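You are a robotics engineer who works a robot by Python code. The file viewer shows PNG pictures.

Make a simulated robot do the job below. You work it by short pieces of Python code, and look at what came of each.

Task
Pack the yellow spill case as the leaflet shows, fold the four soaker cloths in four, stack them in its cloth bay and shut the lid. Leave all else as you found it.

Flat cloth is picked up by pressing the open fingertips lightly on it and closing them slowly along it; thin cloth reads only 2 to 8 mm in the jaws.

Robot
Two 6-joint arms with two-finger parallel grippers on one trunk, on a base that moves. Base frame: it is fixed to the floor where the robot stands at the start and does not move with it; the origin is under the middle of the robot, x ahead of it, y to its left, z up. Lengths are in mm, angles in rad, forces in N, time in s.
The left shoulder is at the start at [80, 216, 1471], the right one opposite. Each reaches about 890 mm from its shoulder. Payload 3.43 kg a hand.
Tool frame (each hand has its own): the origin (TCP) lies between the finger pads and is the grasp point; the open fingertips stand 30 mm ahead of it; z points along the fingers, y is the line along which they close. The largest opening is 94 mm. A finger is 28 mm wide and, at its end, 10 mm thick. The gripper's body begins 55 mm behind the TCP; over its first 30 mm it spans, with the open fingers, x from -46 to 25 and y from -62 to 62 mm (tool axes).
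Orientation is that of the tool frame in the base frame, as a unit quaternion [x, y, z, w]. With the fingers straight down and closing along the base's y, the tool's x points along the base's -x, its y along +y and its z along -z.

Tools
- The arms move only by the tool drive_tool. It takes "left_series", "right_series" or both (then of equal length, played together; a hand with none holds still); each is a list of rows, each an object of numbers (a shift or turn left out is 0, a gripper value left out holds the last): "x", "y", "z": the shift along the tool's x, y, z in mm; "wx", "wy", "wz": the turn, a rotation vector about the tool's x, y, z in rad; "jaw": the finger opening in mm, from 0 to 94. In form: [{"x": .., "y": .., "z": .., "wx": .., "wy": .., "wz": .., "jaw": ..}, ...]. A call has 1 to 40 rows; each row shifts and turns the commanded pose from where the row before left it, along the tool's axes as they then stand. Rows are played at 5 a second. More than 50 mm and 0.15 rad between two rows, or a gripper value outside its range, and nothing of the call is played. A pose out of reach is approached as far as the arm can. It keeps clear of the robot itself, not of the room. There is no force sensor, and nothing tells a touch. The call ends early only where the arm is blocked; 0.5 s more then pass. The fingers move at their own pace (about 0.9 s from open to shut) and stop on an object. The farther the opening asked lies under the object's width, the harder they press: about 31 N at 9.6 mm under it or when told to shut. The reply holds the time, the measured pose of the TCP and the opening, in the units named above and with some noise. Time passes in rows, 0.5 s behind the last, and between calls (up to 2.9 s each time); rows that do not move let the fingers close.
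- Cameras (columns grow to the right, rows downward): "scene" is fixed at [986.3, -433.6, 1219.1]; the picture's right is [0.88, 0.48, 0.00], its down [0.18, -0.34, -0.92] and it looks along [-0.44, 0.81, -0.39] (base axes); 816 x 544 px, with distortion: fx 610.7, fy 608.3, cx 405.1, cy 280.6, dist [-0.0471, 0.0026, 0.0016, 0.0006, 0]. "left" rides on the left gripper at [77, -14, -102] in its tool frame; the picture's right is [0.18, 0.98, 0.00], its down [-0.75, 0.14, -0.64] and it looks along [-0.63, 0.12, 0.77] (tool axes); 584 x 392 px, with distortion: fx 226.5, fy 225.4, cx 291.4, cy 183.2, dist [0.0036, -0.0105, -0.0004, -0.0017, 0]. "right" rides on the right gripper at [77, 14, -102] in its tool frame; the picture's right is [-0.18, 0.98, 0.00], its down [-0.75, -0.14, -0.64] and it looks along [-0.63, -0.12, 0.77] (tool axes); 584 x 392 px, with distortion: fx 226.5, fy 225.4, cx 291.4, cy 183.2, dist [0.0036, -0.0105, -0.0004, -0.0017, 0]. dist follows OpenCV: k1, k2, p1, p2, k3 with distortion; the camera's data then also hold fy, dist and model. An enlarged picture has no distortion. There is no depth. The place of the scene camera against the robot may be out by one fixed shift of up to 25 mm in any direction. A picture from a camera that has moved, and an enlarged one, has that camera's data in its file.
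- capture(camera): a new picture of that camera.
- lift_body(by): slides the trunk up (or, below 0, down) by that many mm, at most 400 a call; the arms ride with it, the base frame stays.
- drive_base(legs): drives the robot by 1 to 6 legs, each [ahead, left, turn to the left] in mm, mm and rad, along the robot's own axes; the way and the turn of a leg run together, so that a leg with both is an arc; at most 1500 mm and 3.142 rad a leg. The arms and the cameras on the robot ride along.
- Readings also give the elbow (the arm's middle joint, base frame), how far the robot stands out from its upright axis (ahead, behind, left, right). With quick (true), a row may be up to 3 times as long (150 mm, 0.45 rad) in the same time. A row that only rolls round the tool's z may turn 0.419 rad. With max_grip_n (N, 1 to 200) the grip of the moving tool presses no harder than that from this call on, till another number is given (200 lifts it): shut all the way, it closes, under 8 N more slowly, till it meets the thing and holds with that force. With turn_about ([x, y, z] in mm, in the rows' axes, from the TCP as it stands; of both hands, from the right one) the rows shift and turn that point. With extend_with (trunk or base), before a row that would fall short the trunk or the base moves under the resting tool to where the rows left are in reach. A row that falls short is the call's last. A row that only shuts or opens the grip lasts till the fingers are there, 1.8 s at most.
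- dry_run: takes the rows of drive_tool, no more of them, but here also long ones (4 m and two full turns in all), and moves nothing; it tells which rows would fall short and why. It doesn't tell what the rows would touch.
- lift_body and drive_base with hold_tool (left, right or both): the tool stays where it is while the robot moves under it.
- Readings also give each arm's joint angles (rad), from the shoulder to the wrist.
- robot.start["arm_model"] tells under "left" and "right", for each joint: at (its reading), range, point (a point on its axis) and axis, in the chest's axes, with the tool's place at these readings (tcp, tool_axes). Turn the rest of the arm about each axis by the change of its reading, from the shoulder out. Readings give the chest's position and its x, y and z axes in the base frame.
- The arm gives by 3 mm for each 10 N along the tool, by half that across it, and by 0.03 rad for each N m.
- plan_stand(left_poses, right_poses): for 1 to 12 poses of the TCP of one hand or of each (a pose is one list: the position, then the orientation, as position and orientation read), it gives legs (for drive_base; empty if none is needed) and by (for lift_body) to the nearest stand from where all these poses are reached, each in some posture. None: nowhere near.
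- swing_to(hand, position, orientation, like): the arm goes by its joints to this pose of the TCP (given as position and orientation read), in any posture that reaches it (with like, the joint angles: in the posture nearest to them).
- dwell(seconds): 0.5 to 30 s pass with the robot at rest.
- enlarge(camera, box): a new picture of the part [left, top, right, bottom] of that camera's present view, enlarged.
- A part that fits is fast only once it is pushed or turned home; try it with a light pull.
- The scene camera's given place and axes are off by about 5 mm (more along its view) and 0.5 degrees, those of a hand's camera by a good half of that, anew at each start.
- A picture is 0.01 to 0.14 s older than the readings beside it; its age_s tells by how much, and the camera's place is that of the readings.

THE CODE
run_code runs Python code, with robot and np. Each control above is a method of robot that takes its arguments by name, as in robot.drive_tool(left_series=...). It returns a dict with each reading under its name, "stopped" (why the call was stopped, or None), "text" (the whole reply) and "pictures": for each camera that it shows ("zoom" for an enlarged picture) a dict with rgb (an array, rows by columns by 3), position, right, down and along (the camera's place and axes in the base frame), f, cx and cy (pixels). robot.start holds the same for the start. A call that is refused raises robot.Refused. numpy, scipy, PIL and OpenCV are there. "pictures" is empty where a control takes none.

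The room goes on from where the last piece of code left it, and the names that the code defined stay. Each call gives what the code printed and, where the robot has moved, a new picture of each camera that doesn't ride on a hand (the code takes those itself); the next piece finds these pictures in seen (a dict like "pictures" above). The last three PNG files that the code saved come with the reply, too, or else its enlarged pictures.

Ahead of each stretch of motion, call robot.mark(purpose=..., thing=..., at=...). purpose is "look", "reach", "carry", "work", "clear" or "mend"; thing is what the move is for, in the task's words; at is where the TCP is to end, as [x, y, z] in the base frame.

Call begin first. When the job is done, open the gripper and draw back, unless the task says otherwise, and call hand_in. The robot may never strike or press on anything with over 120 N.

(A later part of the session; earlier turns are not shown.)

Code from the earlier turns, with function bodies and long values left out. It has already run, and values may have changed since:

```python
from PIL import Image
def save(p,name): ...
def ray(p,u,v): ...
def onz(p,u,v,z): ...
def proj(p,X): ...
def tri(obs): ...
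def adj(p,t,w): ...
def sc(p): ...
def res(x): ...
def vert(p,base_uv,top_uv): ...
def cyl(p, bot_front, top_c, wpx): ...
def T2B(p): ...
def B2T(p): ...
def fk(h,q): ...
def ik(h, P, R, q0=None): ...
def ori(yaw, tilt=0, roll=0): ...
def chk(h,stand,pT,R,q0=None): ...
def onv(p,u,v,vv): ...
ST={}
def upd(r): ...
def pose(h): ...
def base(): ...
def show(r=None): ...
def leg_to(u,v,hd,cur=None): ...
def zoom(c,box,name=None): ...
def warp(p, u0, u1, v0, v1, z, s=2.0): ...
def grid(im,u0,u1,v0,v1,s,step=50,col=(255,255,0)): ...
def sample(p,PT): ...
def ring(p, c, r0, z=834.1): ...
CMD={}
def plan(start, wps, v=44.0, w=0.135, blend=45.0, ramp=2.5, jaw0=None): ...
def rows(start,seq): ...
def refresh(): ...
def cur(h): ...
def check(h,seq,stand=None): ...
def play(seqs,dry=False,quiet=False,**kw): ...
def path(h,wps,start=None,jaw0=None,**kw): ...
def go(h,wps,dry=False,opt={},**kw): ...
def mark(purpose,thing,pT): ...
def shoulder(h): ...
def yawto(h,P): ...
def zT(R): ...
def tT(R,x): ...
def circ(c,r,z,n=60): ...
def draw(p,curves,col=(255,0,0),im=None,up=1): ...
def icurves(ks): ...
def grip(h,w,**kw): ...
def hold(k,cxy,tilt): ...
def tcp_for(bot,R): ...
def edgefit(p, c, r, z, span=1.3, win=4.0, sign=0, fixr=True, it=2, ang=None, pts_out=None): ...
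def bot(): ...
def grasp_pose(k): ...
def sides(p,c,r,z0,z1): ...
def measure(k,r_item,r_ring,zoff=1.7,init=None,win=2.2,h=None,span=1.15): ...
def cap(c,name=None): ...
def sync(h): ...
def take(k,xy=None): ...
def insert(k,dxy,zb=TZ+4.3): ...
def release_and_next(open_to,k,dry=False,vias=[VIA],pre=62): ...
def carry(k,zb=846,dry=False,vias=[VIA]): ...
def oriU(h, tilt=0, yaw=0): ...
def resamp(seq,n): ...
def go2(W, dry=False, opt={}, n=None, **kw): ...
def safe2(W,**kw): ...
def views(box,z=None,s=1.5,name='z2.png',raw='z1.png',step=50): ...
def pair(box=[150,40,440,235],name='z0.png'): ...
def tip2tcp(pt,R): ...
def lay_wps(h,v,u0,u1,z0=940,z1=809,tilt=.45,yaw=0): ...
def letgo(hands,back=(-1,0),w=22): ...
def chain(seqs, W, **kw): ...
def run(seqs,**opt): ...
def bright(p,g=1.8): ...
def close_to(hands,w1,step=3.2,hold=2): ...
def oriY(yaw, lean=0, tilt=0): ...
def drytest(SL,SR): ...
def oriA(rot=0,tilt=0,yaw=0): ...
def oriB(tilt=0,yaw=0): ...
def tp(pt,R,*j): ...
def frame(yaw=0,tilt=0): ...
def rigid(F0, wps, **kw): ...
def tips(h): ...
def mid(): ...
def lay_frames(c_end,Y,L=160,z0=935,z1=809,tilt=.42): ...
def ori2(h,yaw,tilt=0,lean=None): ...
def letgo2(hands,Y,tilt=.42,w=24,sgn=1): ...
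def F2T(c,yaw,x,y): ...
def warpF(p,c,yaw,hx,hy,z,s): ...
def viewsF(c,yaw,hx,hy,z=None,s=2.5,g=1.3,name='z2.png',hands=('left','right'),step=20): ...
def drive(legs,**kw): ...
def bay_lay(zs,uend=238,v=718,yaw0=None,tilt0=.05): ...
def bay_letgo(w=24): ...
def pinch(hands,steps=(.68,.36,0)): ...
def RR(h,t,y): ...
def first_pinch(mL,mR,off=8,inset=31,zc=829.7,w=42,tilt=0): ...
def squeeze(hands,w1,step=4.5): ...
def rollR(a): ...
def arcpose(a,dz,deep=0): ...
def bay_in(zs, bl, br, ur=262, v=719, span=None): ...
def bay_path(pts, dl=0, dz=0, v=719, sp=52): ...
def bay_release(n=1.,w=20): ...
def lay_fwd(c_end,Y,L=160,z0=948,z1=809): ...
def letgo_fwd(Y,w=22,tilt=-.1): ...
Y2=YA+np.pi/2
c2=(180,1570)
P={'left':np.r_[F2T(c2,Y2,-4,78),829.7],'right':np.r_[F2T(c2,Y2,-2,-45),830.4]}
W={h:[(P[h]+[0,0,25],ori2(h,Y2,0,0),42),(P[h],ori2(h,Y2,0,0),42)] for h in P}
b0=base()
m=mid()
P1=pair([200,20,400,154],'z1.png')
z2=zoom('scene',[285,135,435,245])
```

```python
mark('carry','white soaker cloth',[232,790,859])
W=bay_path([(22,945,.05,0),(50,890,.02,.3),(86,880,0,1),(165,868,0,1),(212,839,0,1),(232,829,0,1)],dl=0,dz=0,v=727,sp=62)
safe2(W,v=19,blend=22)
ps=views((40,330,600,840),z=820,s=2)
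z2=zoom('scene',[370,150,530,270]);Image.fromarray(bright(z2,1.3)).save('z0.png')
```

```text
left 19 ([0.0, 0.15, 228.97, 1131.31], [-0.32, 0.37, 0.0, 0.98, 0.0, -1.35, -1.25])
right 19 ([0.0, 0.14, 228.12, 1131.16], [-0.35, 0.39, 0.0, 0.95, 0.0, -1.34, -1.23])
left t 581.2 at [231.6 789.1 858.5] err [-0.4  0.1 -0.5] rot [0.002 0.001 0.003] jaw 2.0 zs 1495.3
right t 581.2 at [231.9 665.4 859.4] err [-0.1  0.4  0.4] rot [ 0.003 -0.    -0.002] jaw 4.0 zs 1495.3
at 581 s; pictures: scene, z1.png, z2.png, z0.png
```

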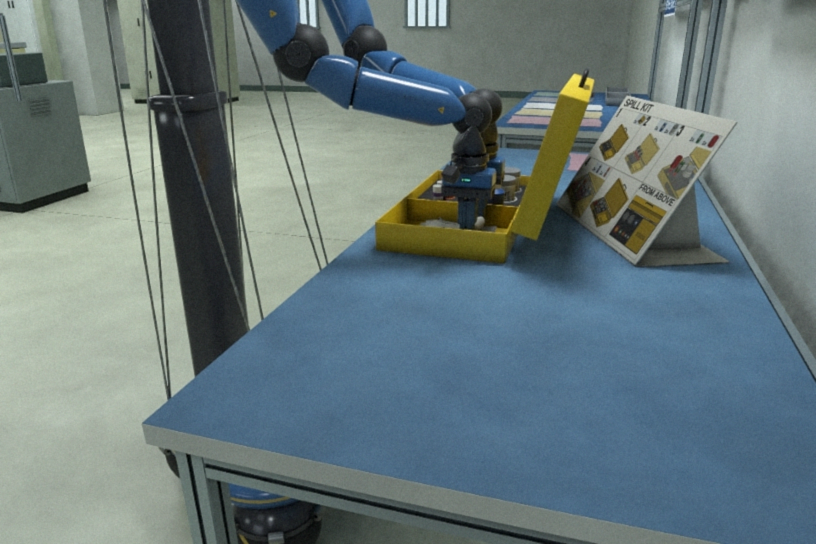

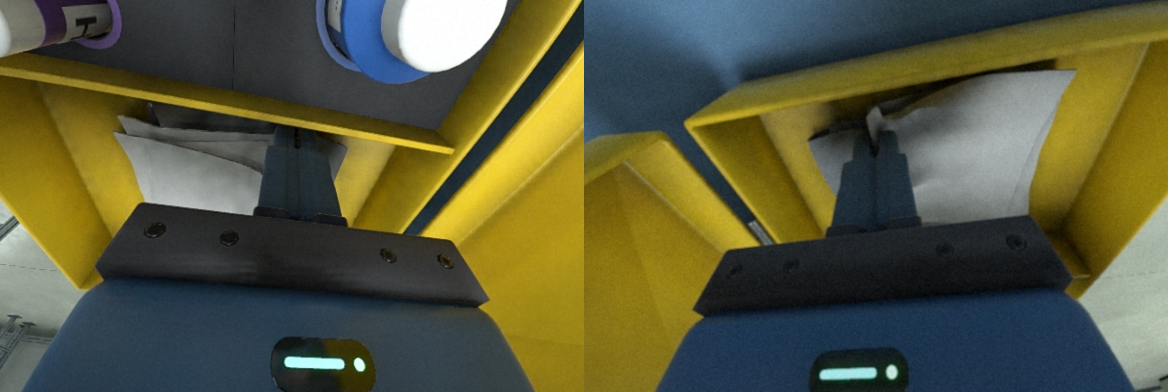

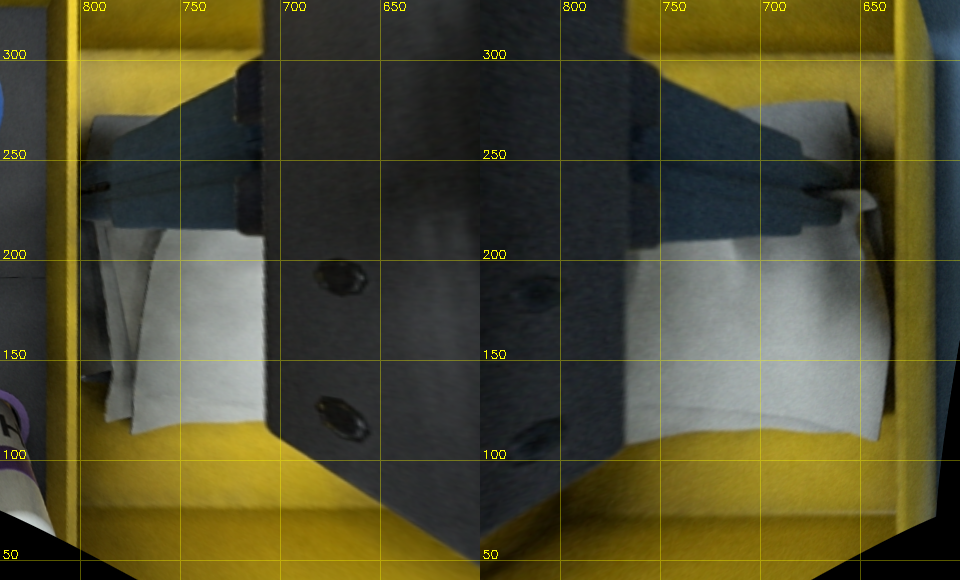

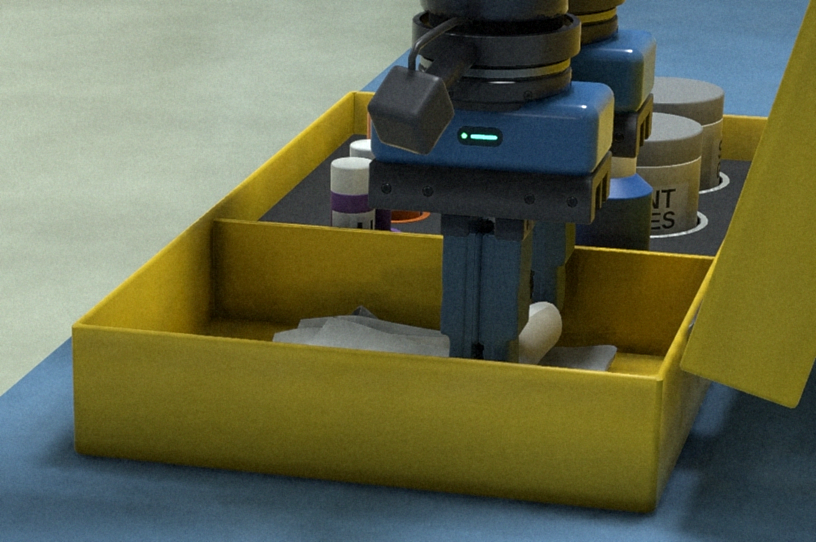

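```python
mark('clear','white soaker cloth',[200,815,965])
s=bay_release(.62)
W={'left':[([250,795,935],oriU('left'),24),([200,815,968],oriU('left'),42)],'right':[([250,655,935],oriU('right'),24),([200,625,968],oriU('right'),42)]}
run(chain(s,W,v=34))
ps=views((40,330,600,840),z=822,s=2)
z2=zoom('scene',[370,170,530,270]);Image.fromarray(bright(z2,1.3)).save('z0.png')
```

```text
left 14 ([0.0, 0.24, 260.83, 1147.84], [-0.29, 0.2, 0.0, 1.56, 0.0, -1.77, -1.28])
right 14 ([0.0, 0.24, 261.69, 1148.18], [-0.29, 0.2, 0.0, 1.56, 0.0, -1.76, -1.29])
left t 585.1 at [200.6 815.6 967.7] err [ 0.6  0.6 -0.3] rot [-0.003  0.003  0.003] jaw 42.0 zs 1495.3
right t 585.1 at [200.4 625.8 968.3] err [0.4 0.8 0.3] rot [-0.002 -0.004 -0.002] jaw 41.6 zs 1495.3
at 585 s; pictures: scene, z1.png, z2.png, z0.png
```

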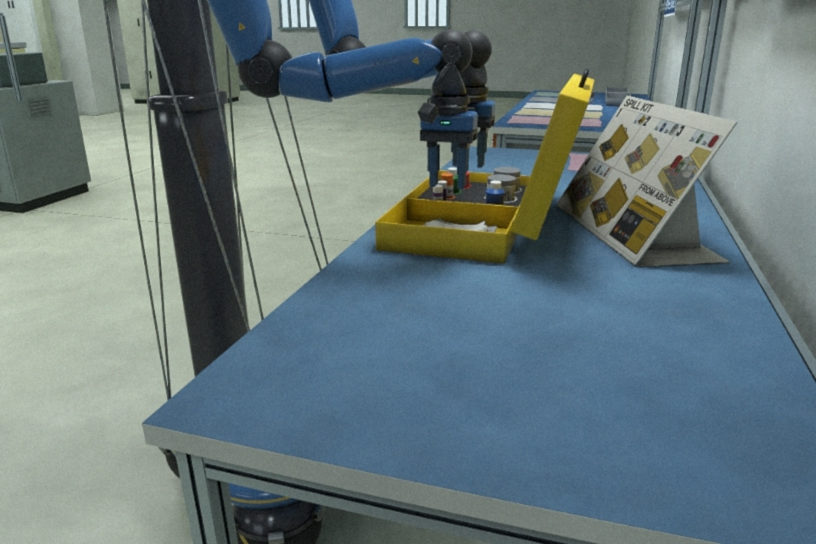

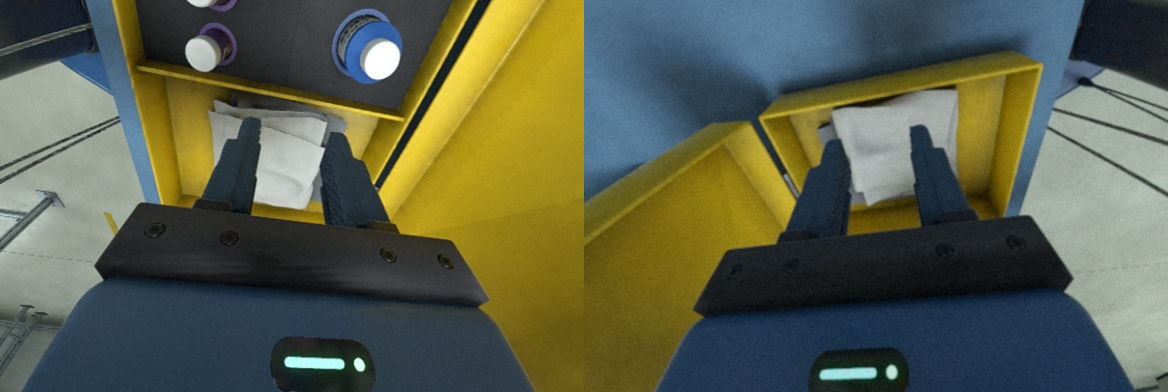

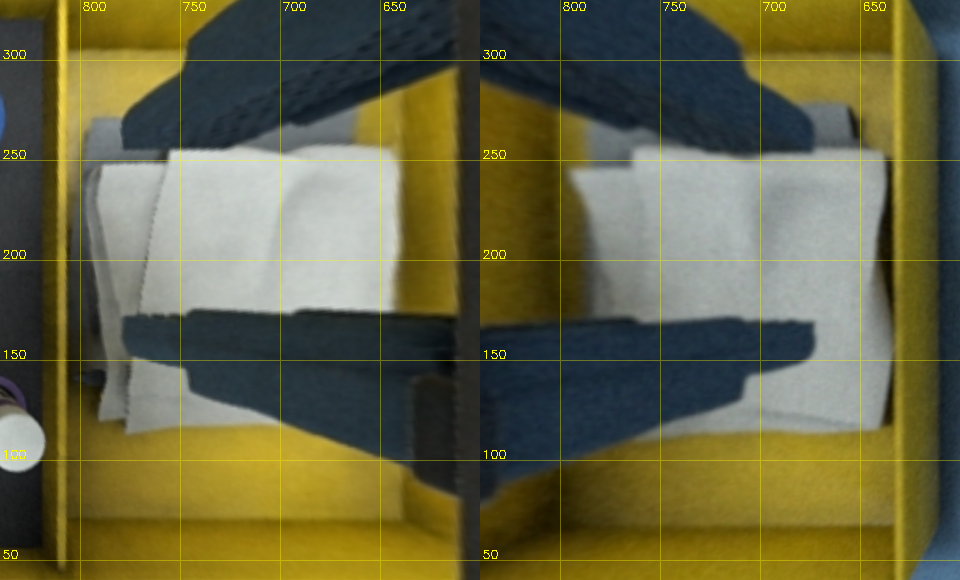

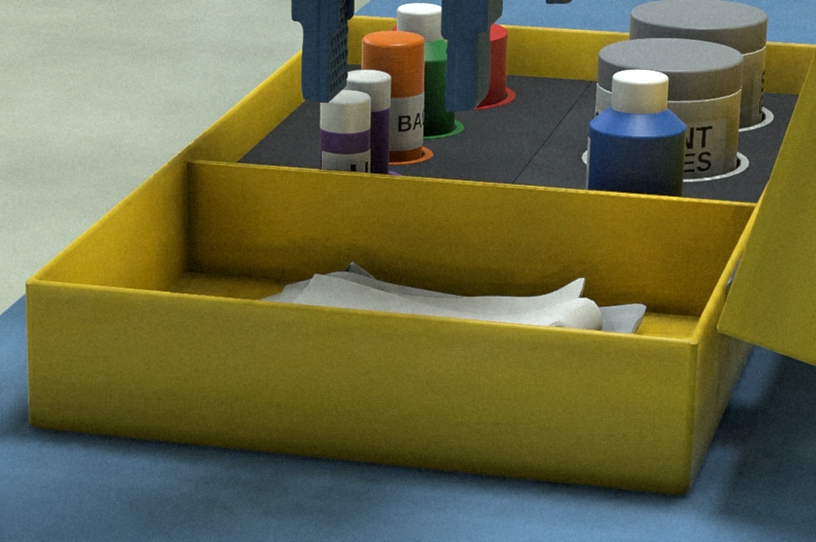

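```python
for ub in(-150,-165,-180):
  for cz in(1260,1300,1340,1380):
    out=[]
    for z_ in(829.7,900,965):
        q=np.array(ST['left_joint angles']);q,e,mg,el,elT=chk('left',(ub,1616,0,cz),np.array([522,1731,z_]),oriU('left'),q)
        out.append((round(e,1),round(mg,2),int(elT[2]),np.round(q[[3,5]],2).tolist()))
    print(ub,cz,out)
print({k:v for k,v in ST.items() if 'stand' in k or 'out' in k})
```

```text
-150 1260 [(np.float64(0.0), 0.3, 1028, [0.93, -1.71]), (np.float64(0.0), 0.11, 1037, [1.09, -1.9]), (np.float64(10.6), 0.0, 1060, [1.13, -2.01])]
-150 1300 [(np.float64(0.0), 0.43, 1071, [0.78, -1.57]), (np.float64(0.0), 0.21, 1070, [1.01, -1.79]), (np.float64(0.0), 0.05, 1083, [1.13, -1.96])]
-150 1340 [(np.float64(0.0), 0.53, 1125, [0.56, -1.4]), (np.float64(0.0), 0.33, 1108, [0.9, -1.68]), (np.float64(0.0), 0.15, 1114, [1.06, -1.86])]
-150 1380 [(np.float64(7.8), 0.18, 1197, [0.22, -1.15]), (np.float64(0.0), 0.47, 1152, [0.74, -1.54]), (np.float64(0.0), 0.26, 1149, [0.97, -1.75])]
-165 1260 [(np.float64(0.0), 0.36, 1048, [0.8, -1.64]), (np.float64(0.0), 0.16, 1053, [0.98, -1.85]), (np.float64(0.0), 0.01, 1071, [1.08, -2.0])]
-165 1300 [(np.float64(0.0), 0.51, 1096, [0.62, -1.49]), (np.float64(0.0), 0.27, 1088, [0.89, -1.74]), (np.float64(0.0), 0.1, 1099, [1.03, -1.91])]
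-165 1340 [(np.float64(2.8), 0.18, 1178, [0.22, -1.22]), (np.float64(0.0), 0.4, 1128, [0.76, -1.61]), (np.float64(0.0), 0.2, 1131, [0.95, -1.81])]
-165 1380 [(np.float64(18.9), 0.18, 1200, [0.22, -1.14]), (np.float64(0.0), 0.52, 1181, [0.56, -1.45]), (np.float64(0.0), 0.31, 1167, [0.85, -1.69])]
-180 1260 [(np.float64(0.0), 0.44, 1074, [0.63, -1.56]), (np.float64(0.0), 0.22, 1072, [0.86, -1.79]), (np.float64(0.0), 0.06, 1088, [0.97, -1.94])]
-180 1300 [(np.float64(0.0), 0.18, 1158, [0.22, -1.29]), (np.float64(0.0), 0.34, 1110, [0.75, -1.67]), (np.float64(0.0), 0.15, 1117, [0.91, -1.85])]
-180 1340 [(np.float64(14.1), 0.18, 1180, [0.22, -1.21]), (np.float64(0.0), 0.48, 1157, [0.58, -1.52]), (np.float64(0.0), 0.26, 1150, [0.82, -1.75])]
-180 1380 [(np.float64(30.0), 0.18, 1202, [0.22, -1.13]), (np.float64(3.3), 0.18, 1234, [0.22, -1.27]), (np.float64(0.0), 0.39, 1191, [0.7, -1.62])]
{'stands out': [540.0, 400.0, 350.0, 370.0], "right joints allow a turn about the tool's z of": [4.189, -1.571], "left joints allow a turn about the tool's z of": [1.571, -4.189]}
at 585 s; pictures: none, as the robot has not moved
```

```python
mark('reach','pink soaker cloth',[520,1730,965])
l1=leg_to(-272,1360,0.0);l2=leg_to(-160,1616,0.0,cur=(-272,1360,0.0,0))
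drive([l1,l2])
b0=base()
W={'left':[([515,1728,975],oriU('left'),42)],'right':[([515,1504,975],oriU('right'),42)]}
d=go2(W,dry=True);print(d['text'][:400])
```

```text
t 594.6 stopped stopped in leg 2: the robot was blocked (the scanner: something stands in the base's way); the commanded pose is now the measured one
left [ 288.3 1638.9  967.7] z [-0.003  0.    -1.   ] y [ 1.     0.018 -0.003] jaw 42.0 q [-0.286, 0.201, 0.0, 1.566, 0.0, -1.768, -1.274]
right [ 291.3 1449.3  968.3] z [ 0.004 -0.002 -1.   ] y [-1.    -0.016 -0.004] jaw 41.6 q [-0.288, 0.202, 0.0, 1.566, -0.003, -1.765, -1.29]
base [-200.275 1539.374    0.009 1495.3  ]
left 8 ([23.83, 0.18, 265.48, 1150.08], [-0.05, 1.0, 0.0, 0.22, 0.0, -1.18, -1.53])
right 8 ([39.6, 0.18, 265.02, 1150.55], [-0.27, 1.01, 0.0, 0.22, 0.0, -1.16, -1.29])
left hand would fall short: row 7, 8 (row 7: the arm is stretched; short by 25.0 mm and 0.0 rad; the last pose is in reach with the trunk moved by -100.0 mm; with extend_with the robot looks for a place from which the rows are in reach)
right hand would fall short: row 6, 7, 8 (row 6: the arm is stretched; short by 20.0 mm and 0.0 rad; the last pose is in reach with the trunk moved by -150.0 mm; w
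at 595 s; pictures: scene
```

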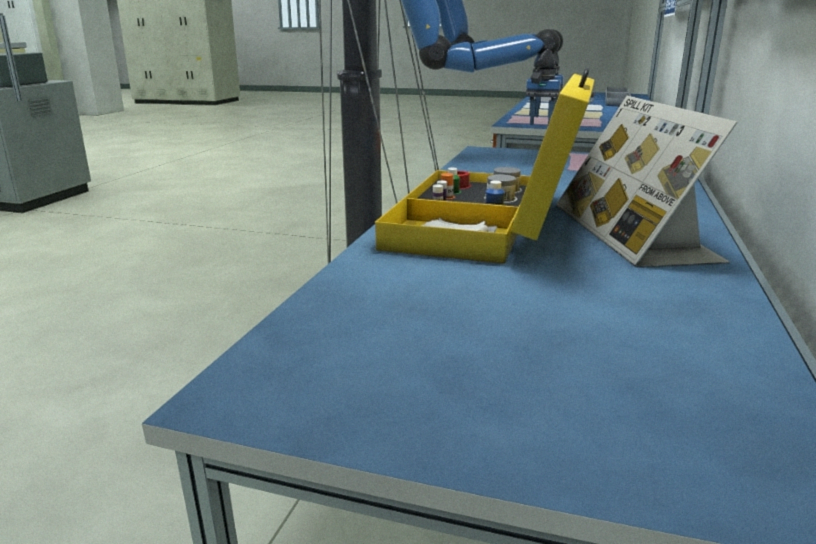

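```python
ps=views((250,720,1150,1820),s=1.0)
```

```text
at 595 s; pictures: z1.png, z2.png
```

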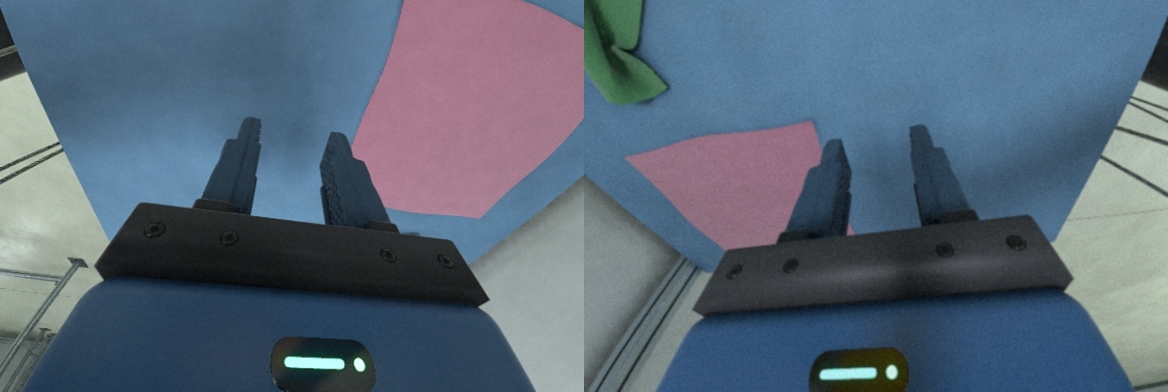

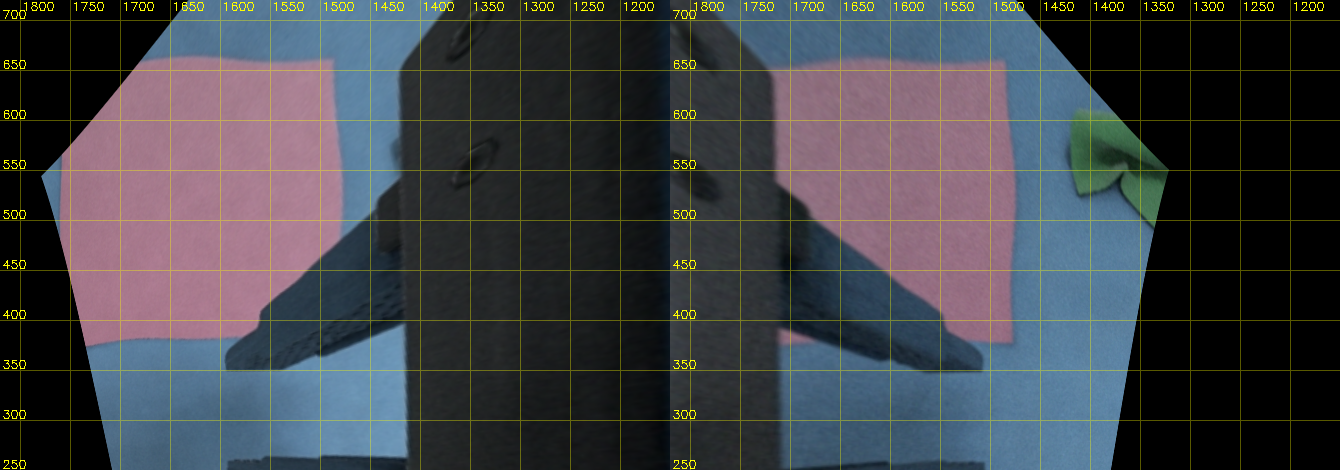

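```python
mark('reach','pink soaker cloth',[416,1700,830])
r=robot.lift_body(by=-90);upd(r);CMD.clear()
W={h:[([405,v,868],oriU(h),42),([416,v,850],oriU(h),42),([416,v,830.3],oriU(h),42)] for h,v in(('left',1705),('right',1530))}
safe2(W,v=28)
mark('carry','pink soaker cloth',[216,1670,830])
W={h:[([216,v-35,830.3],oriU(h),42)] for h,v in(('left',1705),('right',1530))}
safe2(W,v=26)
mark('reach','pink soaker cloth',[318,1695,925])
W={h:[([218,v0,858],oriU(h),42),([318,v1,928],oriU(h),42)] for h,v0,v1 in(('left',1670,1697),('right',1495,1471))}
safe2(W,v=32)
viewsF((319,1584),0,170,170,z=802,s=2.2,g=1.2)
```

```text
left 9 ([0.0, 0.24, 263.71, 1059.06], [-0.1, 0.6, 0.0, 0.8, 0.0, -1.4, -1.48])
right 9 ([0.0, 0.25, 263.17, 1059.48], [-0.36, 0.83, 0.0, 0.37, 0.0, -1.19, -1.2])
left t 598.4 at [ 416.1 1705.5  832. ] err [0.1 0.5 1.7] rot [-0.    -0.003 -0.   ] jaw 42.0 zs 1405.3
right t 598.4 at [ 415.2 1530.3  831.6] err [-0.8  0.3  1.3] rot [-0.006  0.001 -0.002] jaw 41.6 zs 1405.3
left 11 ([0.0, 0.34, 234.91, 1042.56], [-0.26, -0.02, 0.0, 1.68, 0.0, -1.66, -1.32])
right 11 ([0.0, 0.35, 231.01, 1045.73], [-0.46, 0.06, 0.0, 1.6, 0.0, -1.65, -1.1])
left t 600.9 at [ 216.7 1670.3  831.8] err [0.7 0.3 1.5] rot [-0.    -0.003 -0.   ] jaw 42.0 zs 1405.2
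right t 600.9 at [ 215.4 1495.3  831.5] err [-0.6  0.3  1.2] rot [-0.004  0.002 -0.002] jaw 41.6 zs 1405.2
left 8 ([0.0, 0.11, 234.73, 1042.4], [-0.14, 0.27, 0.0, 1.63, 0.0, -1.9, -1.44])
right 8 ([0.0, 0.13, 230.87, 1045.51], [-0.31, 0.31, 0.0, 1.56, 0.0, -1.88, -1.25])
left t 602.9 at [ 316.8 1697.4  927.8] err [-1.2  0.4 -0.2] rot [-0.    -0.003 -0.   ] jaw 42.0 zs 1405.2
right t 602.9 at [ 317.  1471.4  927.9] err [-1.   0.4 -0.1] rot [-0.005  0.003 -0.002] jaw 41.6 zs 1405.2
at 603 s; pictures: scene, z2.png
```

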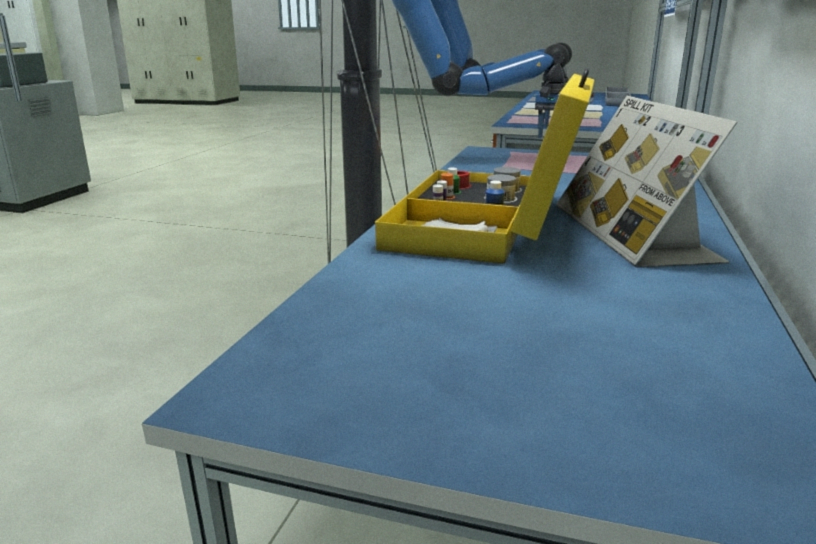

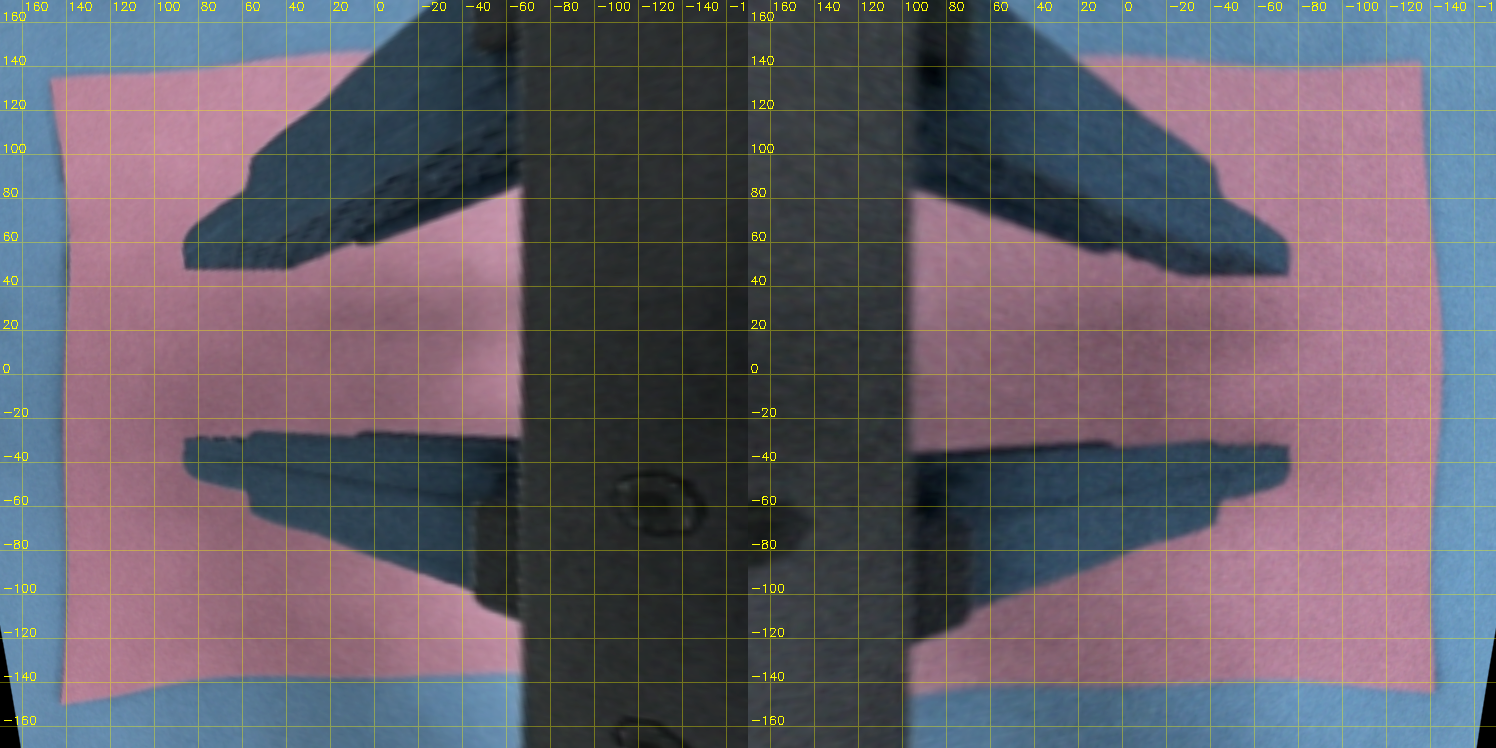

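```python
Y1=0.033;c=(319,1584)
P={'left':F2T(c,0,-11,112)+[.8,0],'right':F2T(c,0,-3.6,-117)+[.8,0]};print(P)
mark('reach','pink soaker cloth',np.r_[P['left'],830])
W={h:[(np.r_[P[h],862],ori2(h,Y1,0,0),42),(np.r_[P[h],829.7],ori2(h,Y1,0,0),42)] for h in P}
safe2(W,v=26)
mark('work','pink soaker cloth',np.r_[P['left'],830])
pinch(['left','right'])
P1=pair([200,60,400,194],'z1.png')
```

```text
{'left': array([ 308.8, 1696. ]), 'right': array([ 316.2, 1467. ])}
left 7 ([0.0, 0.12, 278.09, 1060.14], [-0.15, 0.23, 0.0, 1.38, 0.0, -1.61, -1.4])
right 7 ([0.0, 0.14, 273.86, 1068.5], [-0.31, 0.29, 0.0, 1.29, 0.0, -1.58, -1.29])
left t 604.8 at [ 308.  1695.8  831.8] err [-0.8 -0.2  2.1] rot [ 0.003 -0.003  0.003] jaw 42.0 zs 1405.4
right t 604.8 at [ 315.6 1467.1  831.5] err [-0.6  0.1  1.8] rot [-0.003 -0.003 -0.002] jaw 41.6 zs 1405.4
left t 607.0 at [ 308.  1696.4  833.4] err [-0.8  0.4  3.7] rot [ 0.006 -0.     0.001] jaw 2.8 zs 1405.3
right t 607.0 at [ 315.4 1466.8  831.5] err [-0.8 -0.2  1.8] rot [-0.002 -0.004  0.001] jaw 3.2 zs 1405.3
at 607 s; pictures: scene, z1.png
```

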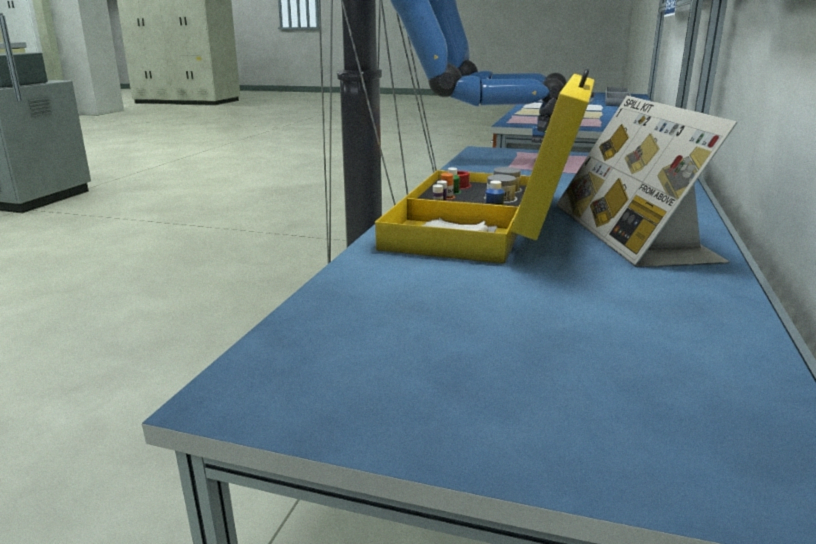

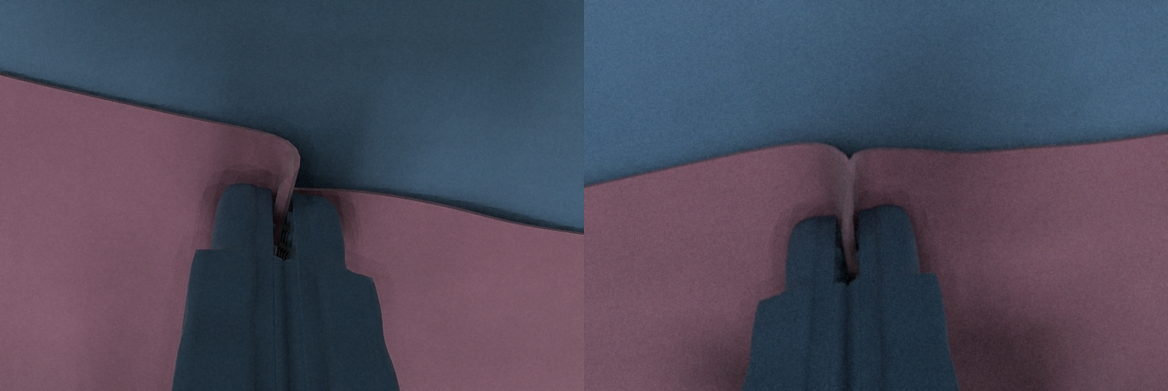

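```python
YA=-0.95;nA=np.array([np.cos(YA),np.sin(YA)]);c2=np.array([196,1585.]);cA=c2+56*nA
fr=lay_fwd(cA,YA)
mark('work','pink soaker cloth',[229,1736,978])
zc={h:cur(h) for h in('left','right')}
r=robot.lift_body(by=90);upd(r);CMD.clear()
for h in zc: CMD[h]=pose(h)
print(pose('left')[0],pose('right')[0])
m=mid()
S=rigid((m,frame(Y1)),[(np.r_[m[:2]+[-40,15],940],frame(Y1-.25)),fr[0]],v=32)
run(S)
P1=pair([200,0,400,134],'z1.png');Image.fromarray(np.hstack([bright(p,1.5) for p in P1])).save('z1.png')
z2=zoom('scene',[440,85,560,175]);Image.fromarray(bright(z2,1.4)).save('z0.png')
```

```text
[ 307.8198131  1696.05578407  918.4       ] [ 315.49998344 1467.32855573  918.7       ]
left 10 ([0.0, 0.16, 242.38, 1132.99], [-0.07, -0.0, 0.0, 1.85, -0.0, -1.84, -2.46])
right 10 ([0.0, 0.16, 224.4, 1131.19], [-1.04, -0.08, 0.0, 1.93, -0.0, -1.85, 0.43])
left t 611.8 at [ 228.7 1736.2  977.8] err [ 0.1  0.  -0. ] rot [-0.002 -0.001  0.002] jaw 2.8 zs 1495.3
right t 611.8 at [  42.4 1602.7  979. ] err [-0.1 -0.3  0.9] rot [0.001 0.005 0.   ] jaw 2.4 zs 1495.3
at 612 s; pictures: scene, z1.png, z0.png
```

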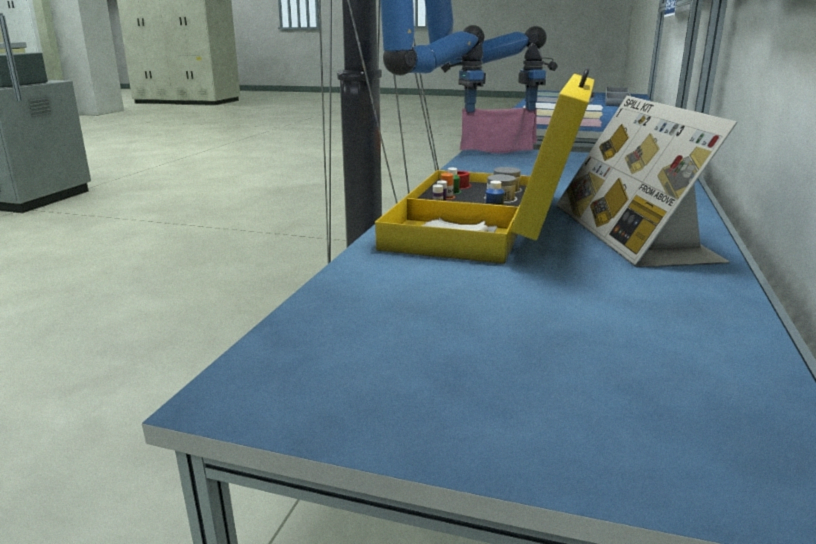

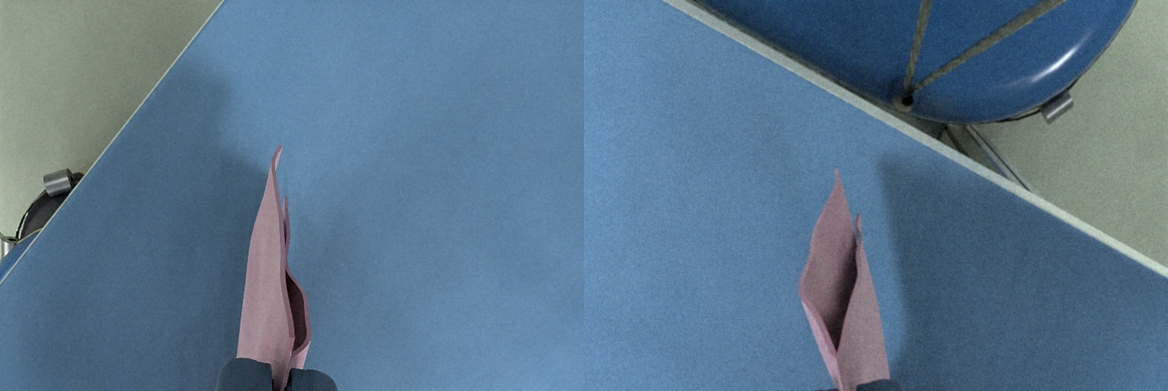

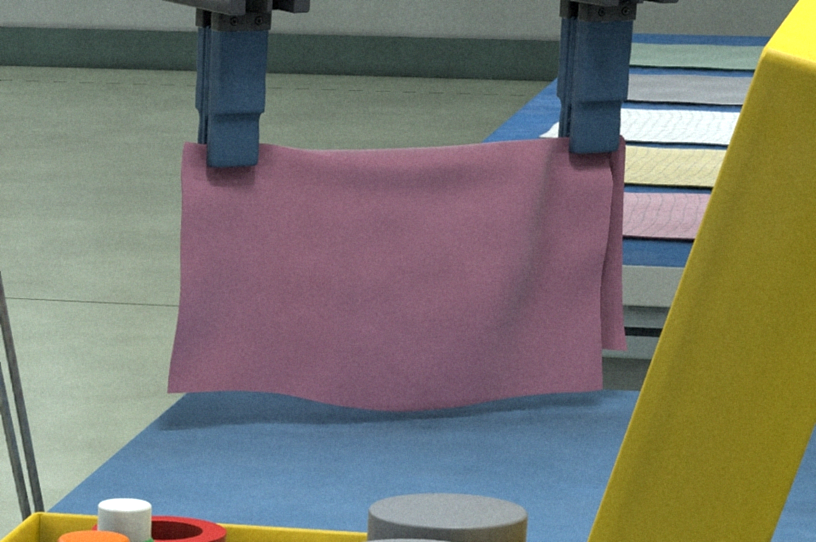

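```python
mark('work','pink soaker cloth',[323,1604,839])
run(rigid((mid(),frame(YA)),fr[1:],v=20,blend=25))
Y2=YA+np.pi/2
s=letgo_fwd(YA);o=np.r_[c2-[180,1570],0]
W={'left':[(o+[265,1612,905],ori2('left',-.35,0,0),36),(o+[134,1634,900],ori2('left',Y2,0,0),42)],
   'right':[(o+[165,1460,905],ori2('right',-.35,0,0),36),(o+[208,1528,900],ori2('right',Y2,0,0),42)]}
mark('reach','pink soaker cloth',o+[134,1634,900])
run(chain(s,W,v=36))
viewsF(c2,Y2,170,110,z=803,s=2.4,g=1.3)
Image.fromarray(np.hstack([cap(h)['rgb'] for h in('left','right')])).save('z1.png')
```

```text
left 14 ([0.0, 0.17, 242.7, 1133.11], [-0.36, 0.5, 0.0, 0.69, -0.06, -1.27, -2.15])
right 14 ([0.0, 0.16, 226.67, 1131.16], [-0.44, -0.13, 0.0, 1.54, 0.1, -1.43, -0.19])
left t 615.5 at [ 323.6 1603.7  839.7] err [0.3 0.  1. ] rot [-0.003 -0.001 -0.002] jaw 2.8 zs 1495.3
right t 615.5 at [ 136.4 1470.1  840.3] err [-0.9 -0.2  1.3] rot [ 0.002 -0.    -0.002] jaw 2.4 zs 1495.3
left 21 ([0.0, 0.4, 229.85, 1131.27], [-0.38, -0.17, 0.0, 1.77, 0.0, -1.6, -0.58])
right 21 ([0.0, 0.4, 227.64, 1131.16], [-0.56, 0.15, 0.0, 1.42, 0.0, -1.57, -1.62])
left t 620.8 at [ 150.3 1649.5  900.1] err [0.3 0.5 0.1] rot [-0.002 -0.006 -0.001] jaw 42.0 zs 1495.3
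right t 620.8 at [ 223.5 1542.8  901.2] err [-0.5 -0.2  1.2] rot [ 0.001 -0.003 -0.001] jaw 41.6 zs 1495.3
at 621 s; pictures: scene, z2.png, z1.png
```

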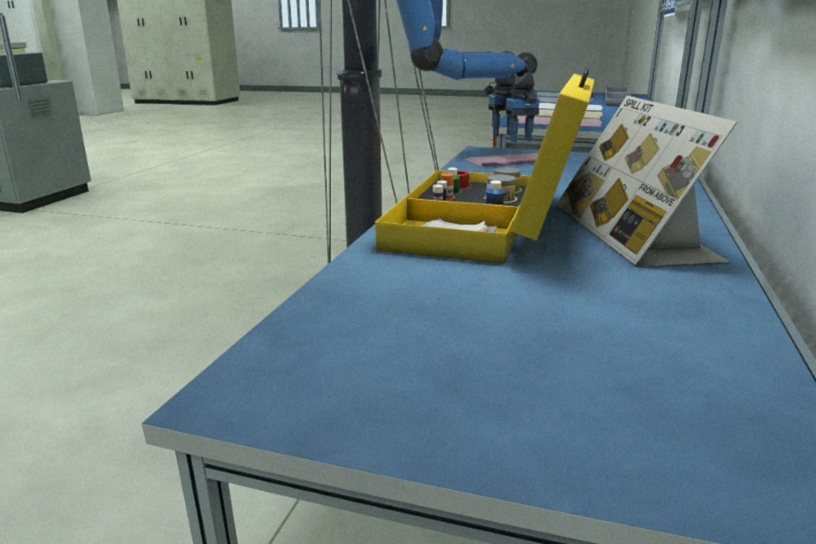

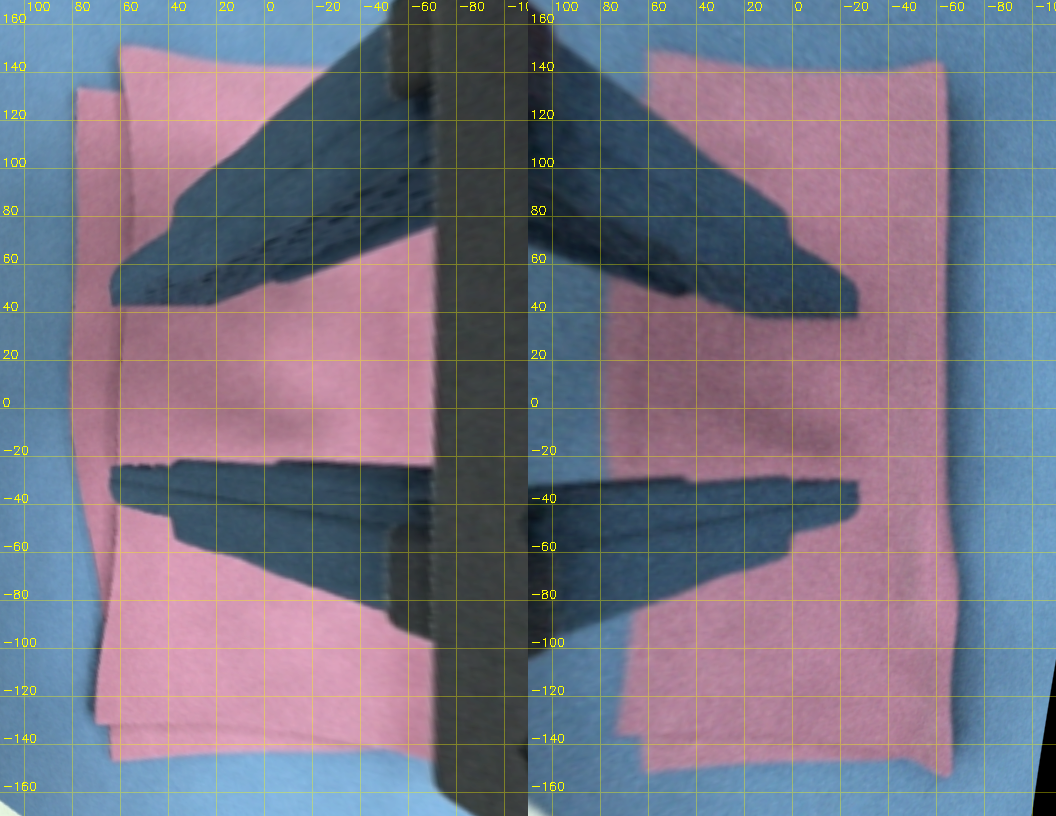

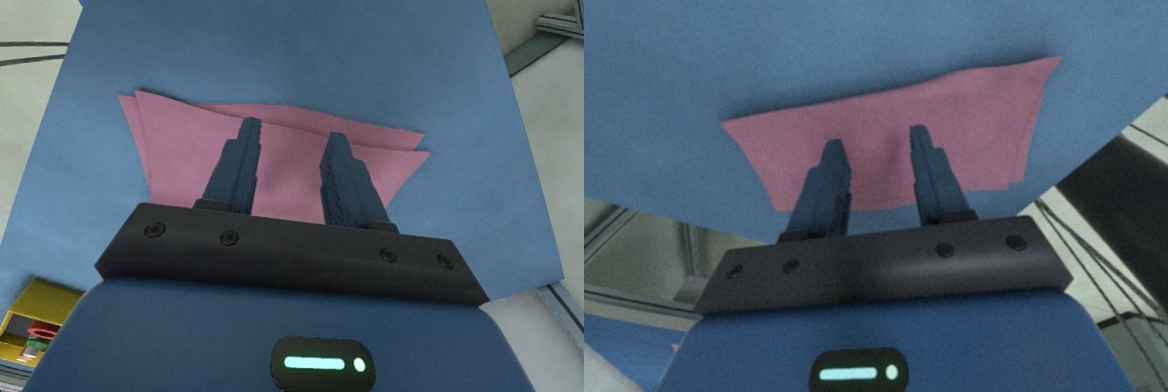

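```python
P={'left':np.r_[F2T(c2,Y2,-4,77.5),829.7],'right':np.r_[F2T(c2,Y2,-5,-45),830.2]}
mark('reach','pink soaker cloth',P['left'])
W={h:[(P[h]+[0,0,25],ori2(h,Y2,0,0),42),(P[h],ori2(h,Y2,0,0),42)] for h in P}
safe2(W,v=22)
mark('work','pink soaker cloth',P['left'])
pinch(['left','right'])
P1=pair([200,60,400,194],'z1.png');Image.fromarray(np.hstack([bright(p,1.6) for p in P1])).save('z1.png')
```

```text
left 6 ([0.0, 0.42, 230.75, 1131.48], [-0.39, -0.14, 0.0, 1.52, 0.0, -1.38, -0.56])
right 6 ([0.0, 0.45, 228.85, 1142.28], [-0.57, 0.19, 0.0, 1.15, 0.0, -1.33, -1.61])
left t 622.3 at [ 148.3 1646.1  831.6] err [0.6 0.4 1.9] rot [-0.004 -0.007 -0.001] jaw 42.0 zs 1495.5
right t 622.3 at [ 217.6 1546.5  833. ] err [-0.5  1.   2.8] rot [-0.    -0.004 -0.001] jaw 41.6 zs 1495.5
left t 625.0 at [ 148.5 1645.4  831.6] err [ 0.8 -0.4  1.9] rot [-0.005 -0.008 -0.003] jaw 2.0 zs 1495.3
right t 625.0 at [ 218.2 1546.   832.2] err [0.1 0.5 2. ] rot [ 0.002  0.006 -0.001] jaw 4.4 zs 1495.3
at 625 s; pictures: scene, z1.png
```

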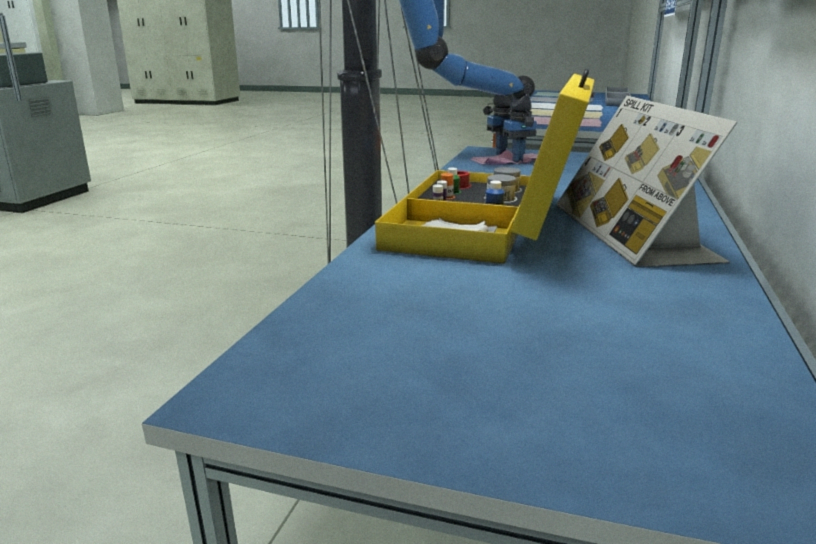

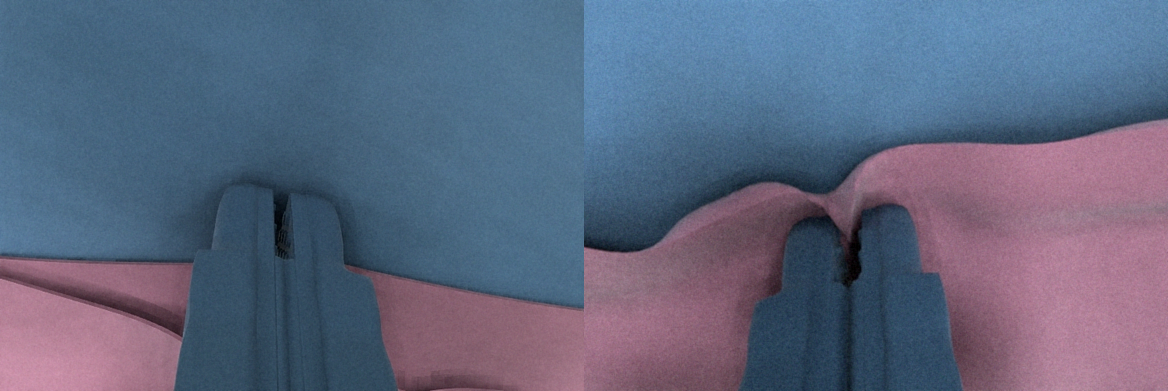

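```python
b0=base();mark('carry','pink soaker cloth',[b0[0]+283,b0[1]+60,1005])
m=mid()
run(rigid((m,frame(Y2)),[(m+[-4,0,90],frame(Y2-.05)),([138,1566,960],frame(.3,.03)),([b0[0]+285,b0[1]+4,975],frame(b0[2],.06))],v=28))
P1=pair([200,20,400,154],'z1.png');Image.fromarray(np.hstack([bright(p,1.5) for p in P1])).save('z1.png')
z2=zoom('scene',[415,75,535,165]);Image.fromarray(bright(z2,1.4)).save('z0.png')
```

```text
left 11 ([0.0, 0.14, 230.83, 1131.52], [-0.67, -0.28, 0.0, 2.2, -0.04, -1.87, -0.91])
right 11 ([0.0, 0.14, 224.42, 1131.22], [-0.69, -0.28, 0.0, 2.2, -0.04, -1.87, -0.9])
left t 627.7 at [  82.1 1604.8 1005.4] err [0.1 0.3 0.7] rot [-0.001 -0.002  0.004] jaw 2.0 zs 1495.3
right t 627.7 at [  82.3 1482.3 1007.2] err [0.3 0.3 2. ] rot [0.004 0.001 0.001] jaw 2.4 zs 1495.3
at 629 s; pictures: scene, z1.png, z0.png
```

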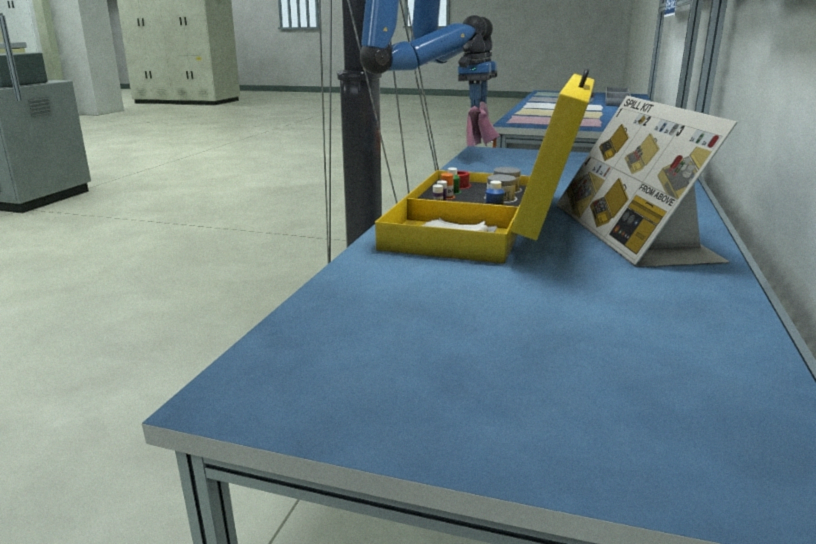

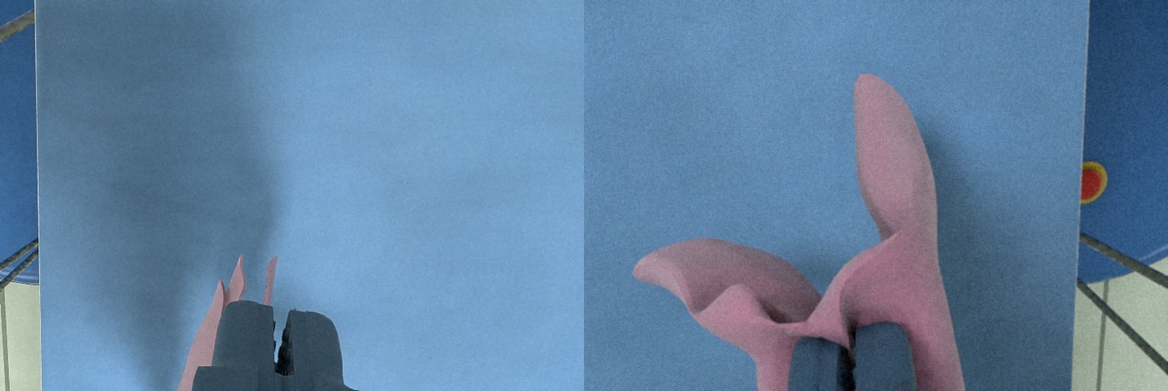

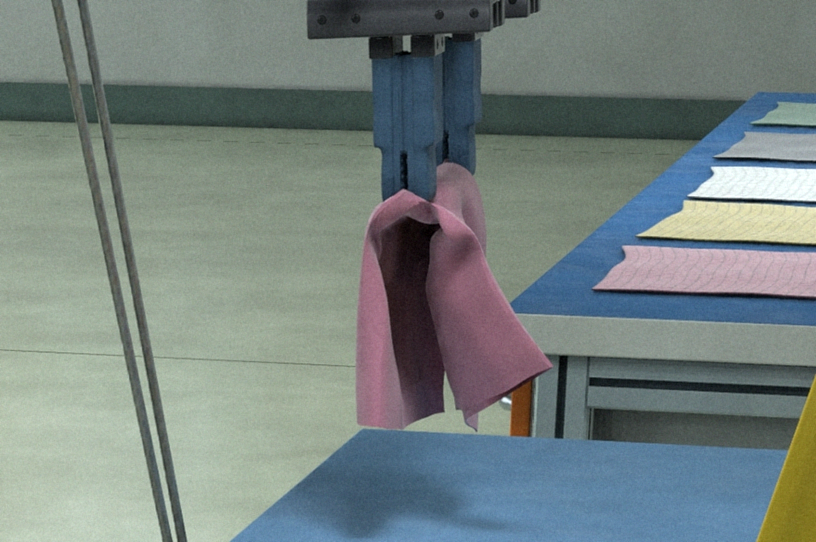

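```python
mark('carry','pink soaker cloth',[-20,755,1005])
l1=leg_to(-305,1280,0.0);l2=leg_to(-305,700,0.0,cur=(-305,1280,0.0,0))
drive([l1,l2])
P1=pair([180,20,420,181],'z1.png');Image.fromarray(np.hstack([bright(p,1.5) for p in P1])).save('z1.png')
z2=zoom('scene',[275,135,425,245]);Image.fromarray(bright(z2,1.4)).save('z0.png')
```

```text
t 635.1 stopped None
left [ -25.7  749.6 1005.3] z [ 0.064 -0.002 -0.998] y [ 0.998 -0.001  0.064] jaw 2.0 q [-0.677, -0.288, 0.0, 2.204, -0.04, -1.868, -0.902]
right [ -27.4  626.9 1006.7] z [ 0.057  0.003 -0.998] y [-0.998  0.003 -0.057] jaw 2.4 q [-0.684, -0.283, 0.0, 2.204, -0.035, -1.873, -0.901]
base [-309.057  688.814   -0.005 1495.3  ]
at 635 s; pictures: scene, z1.png, z0.png
```

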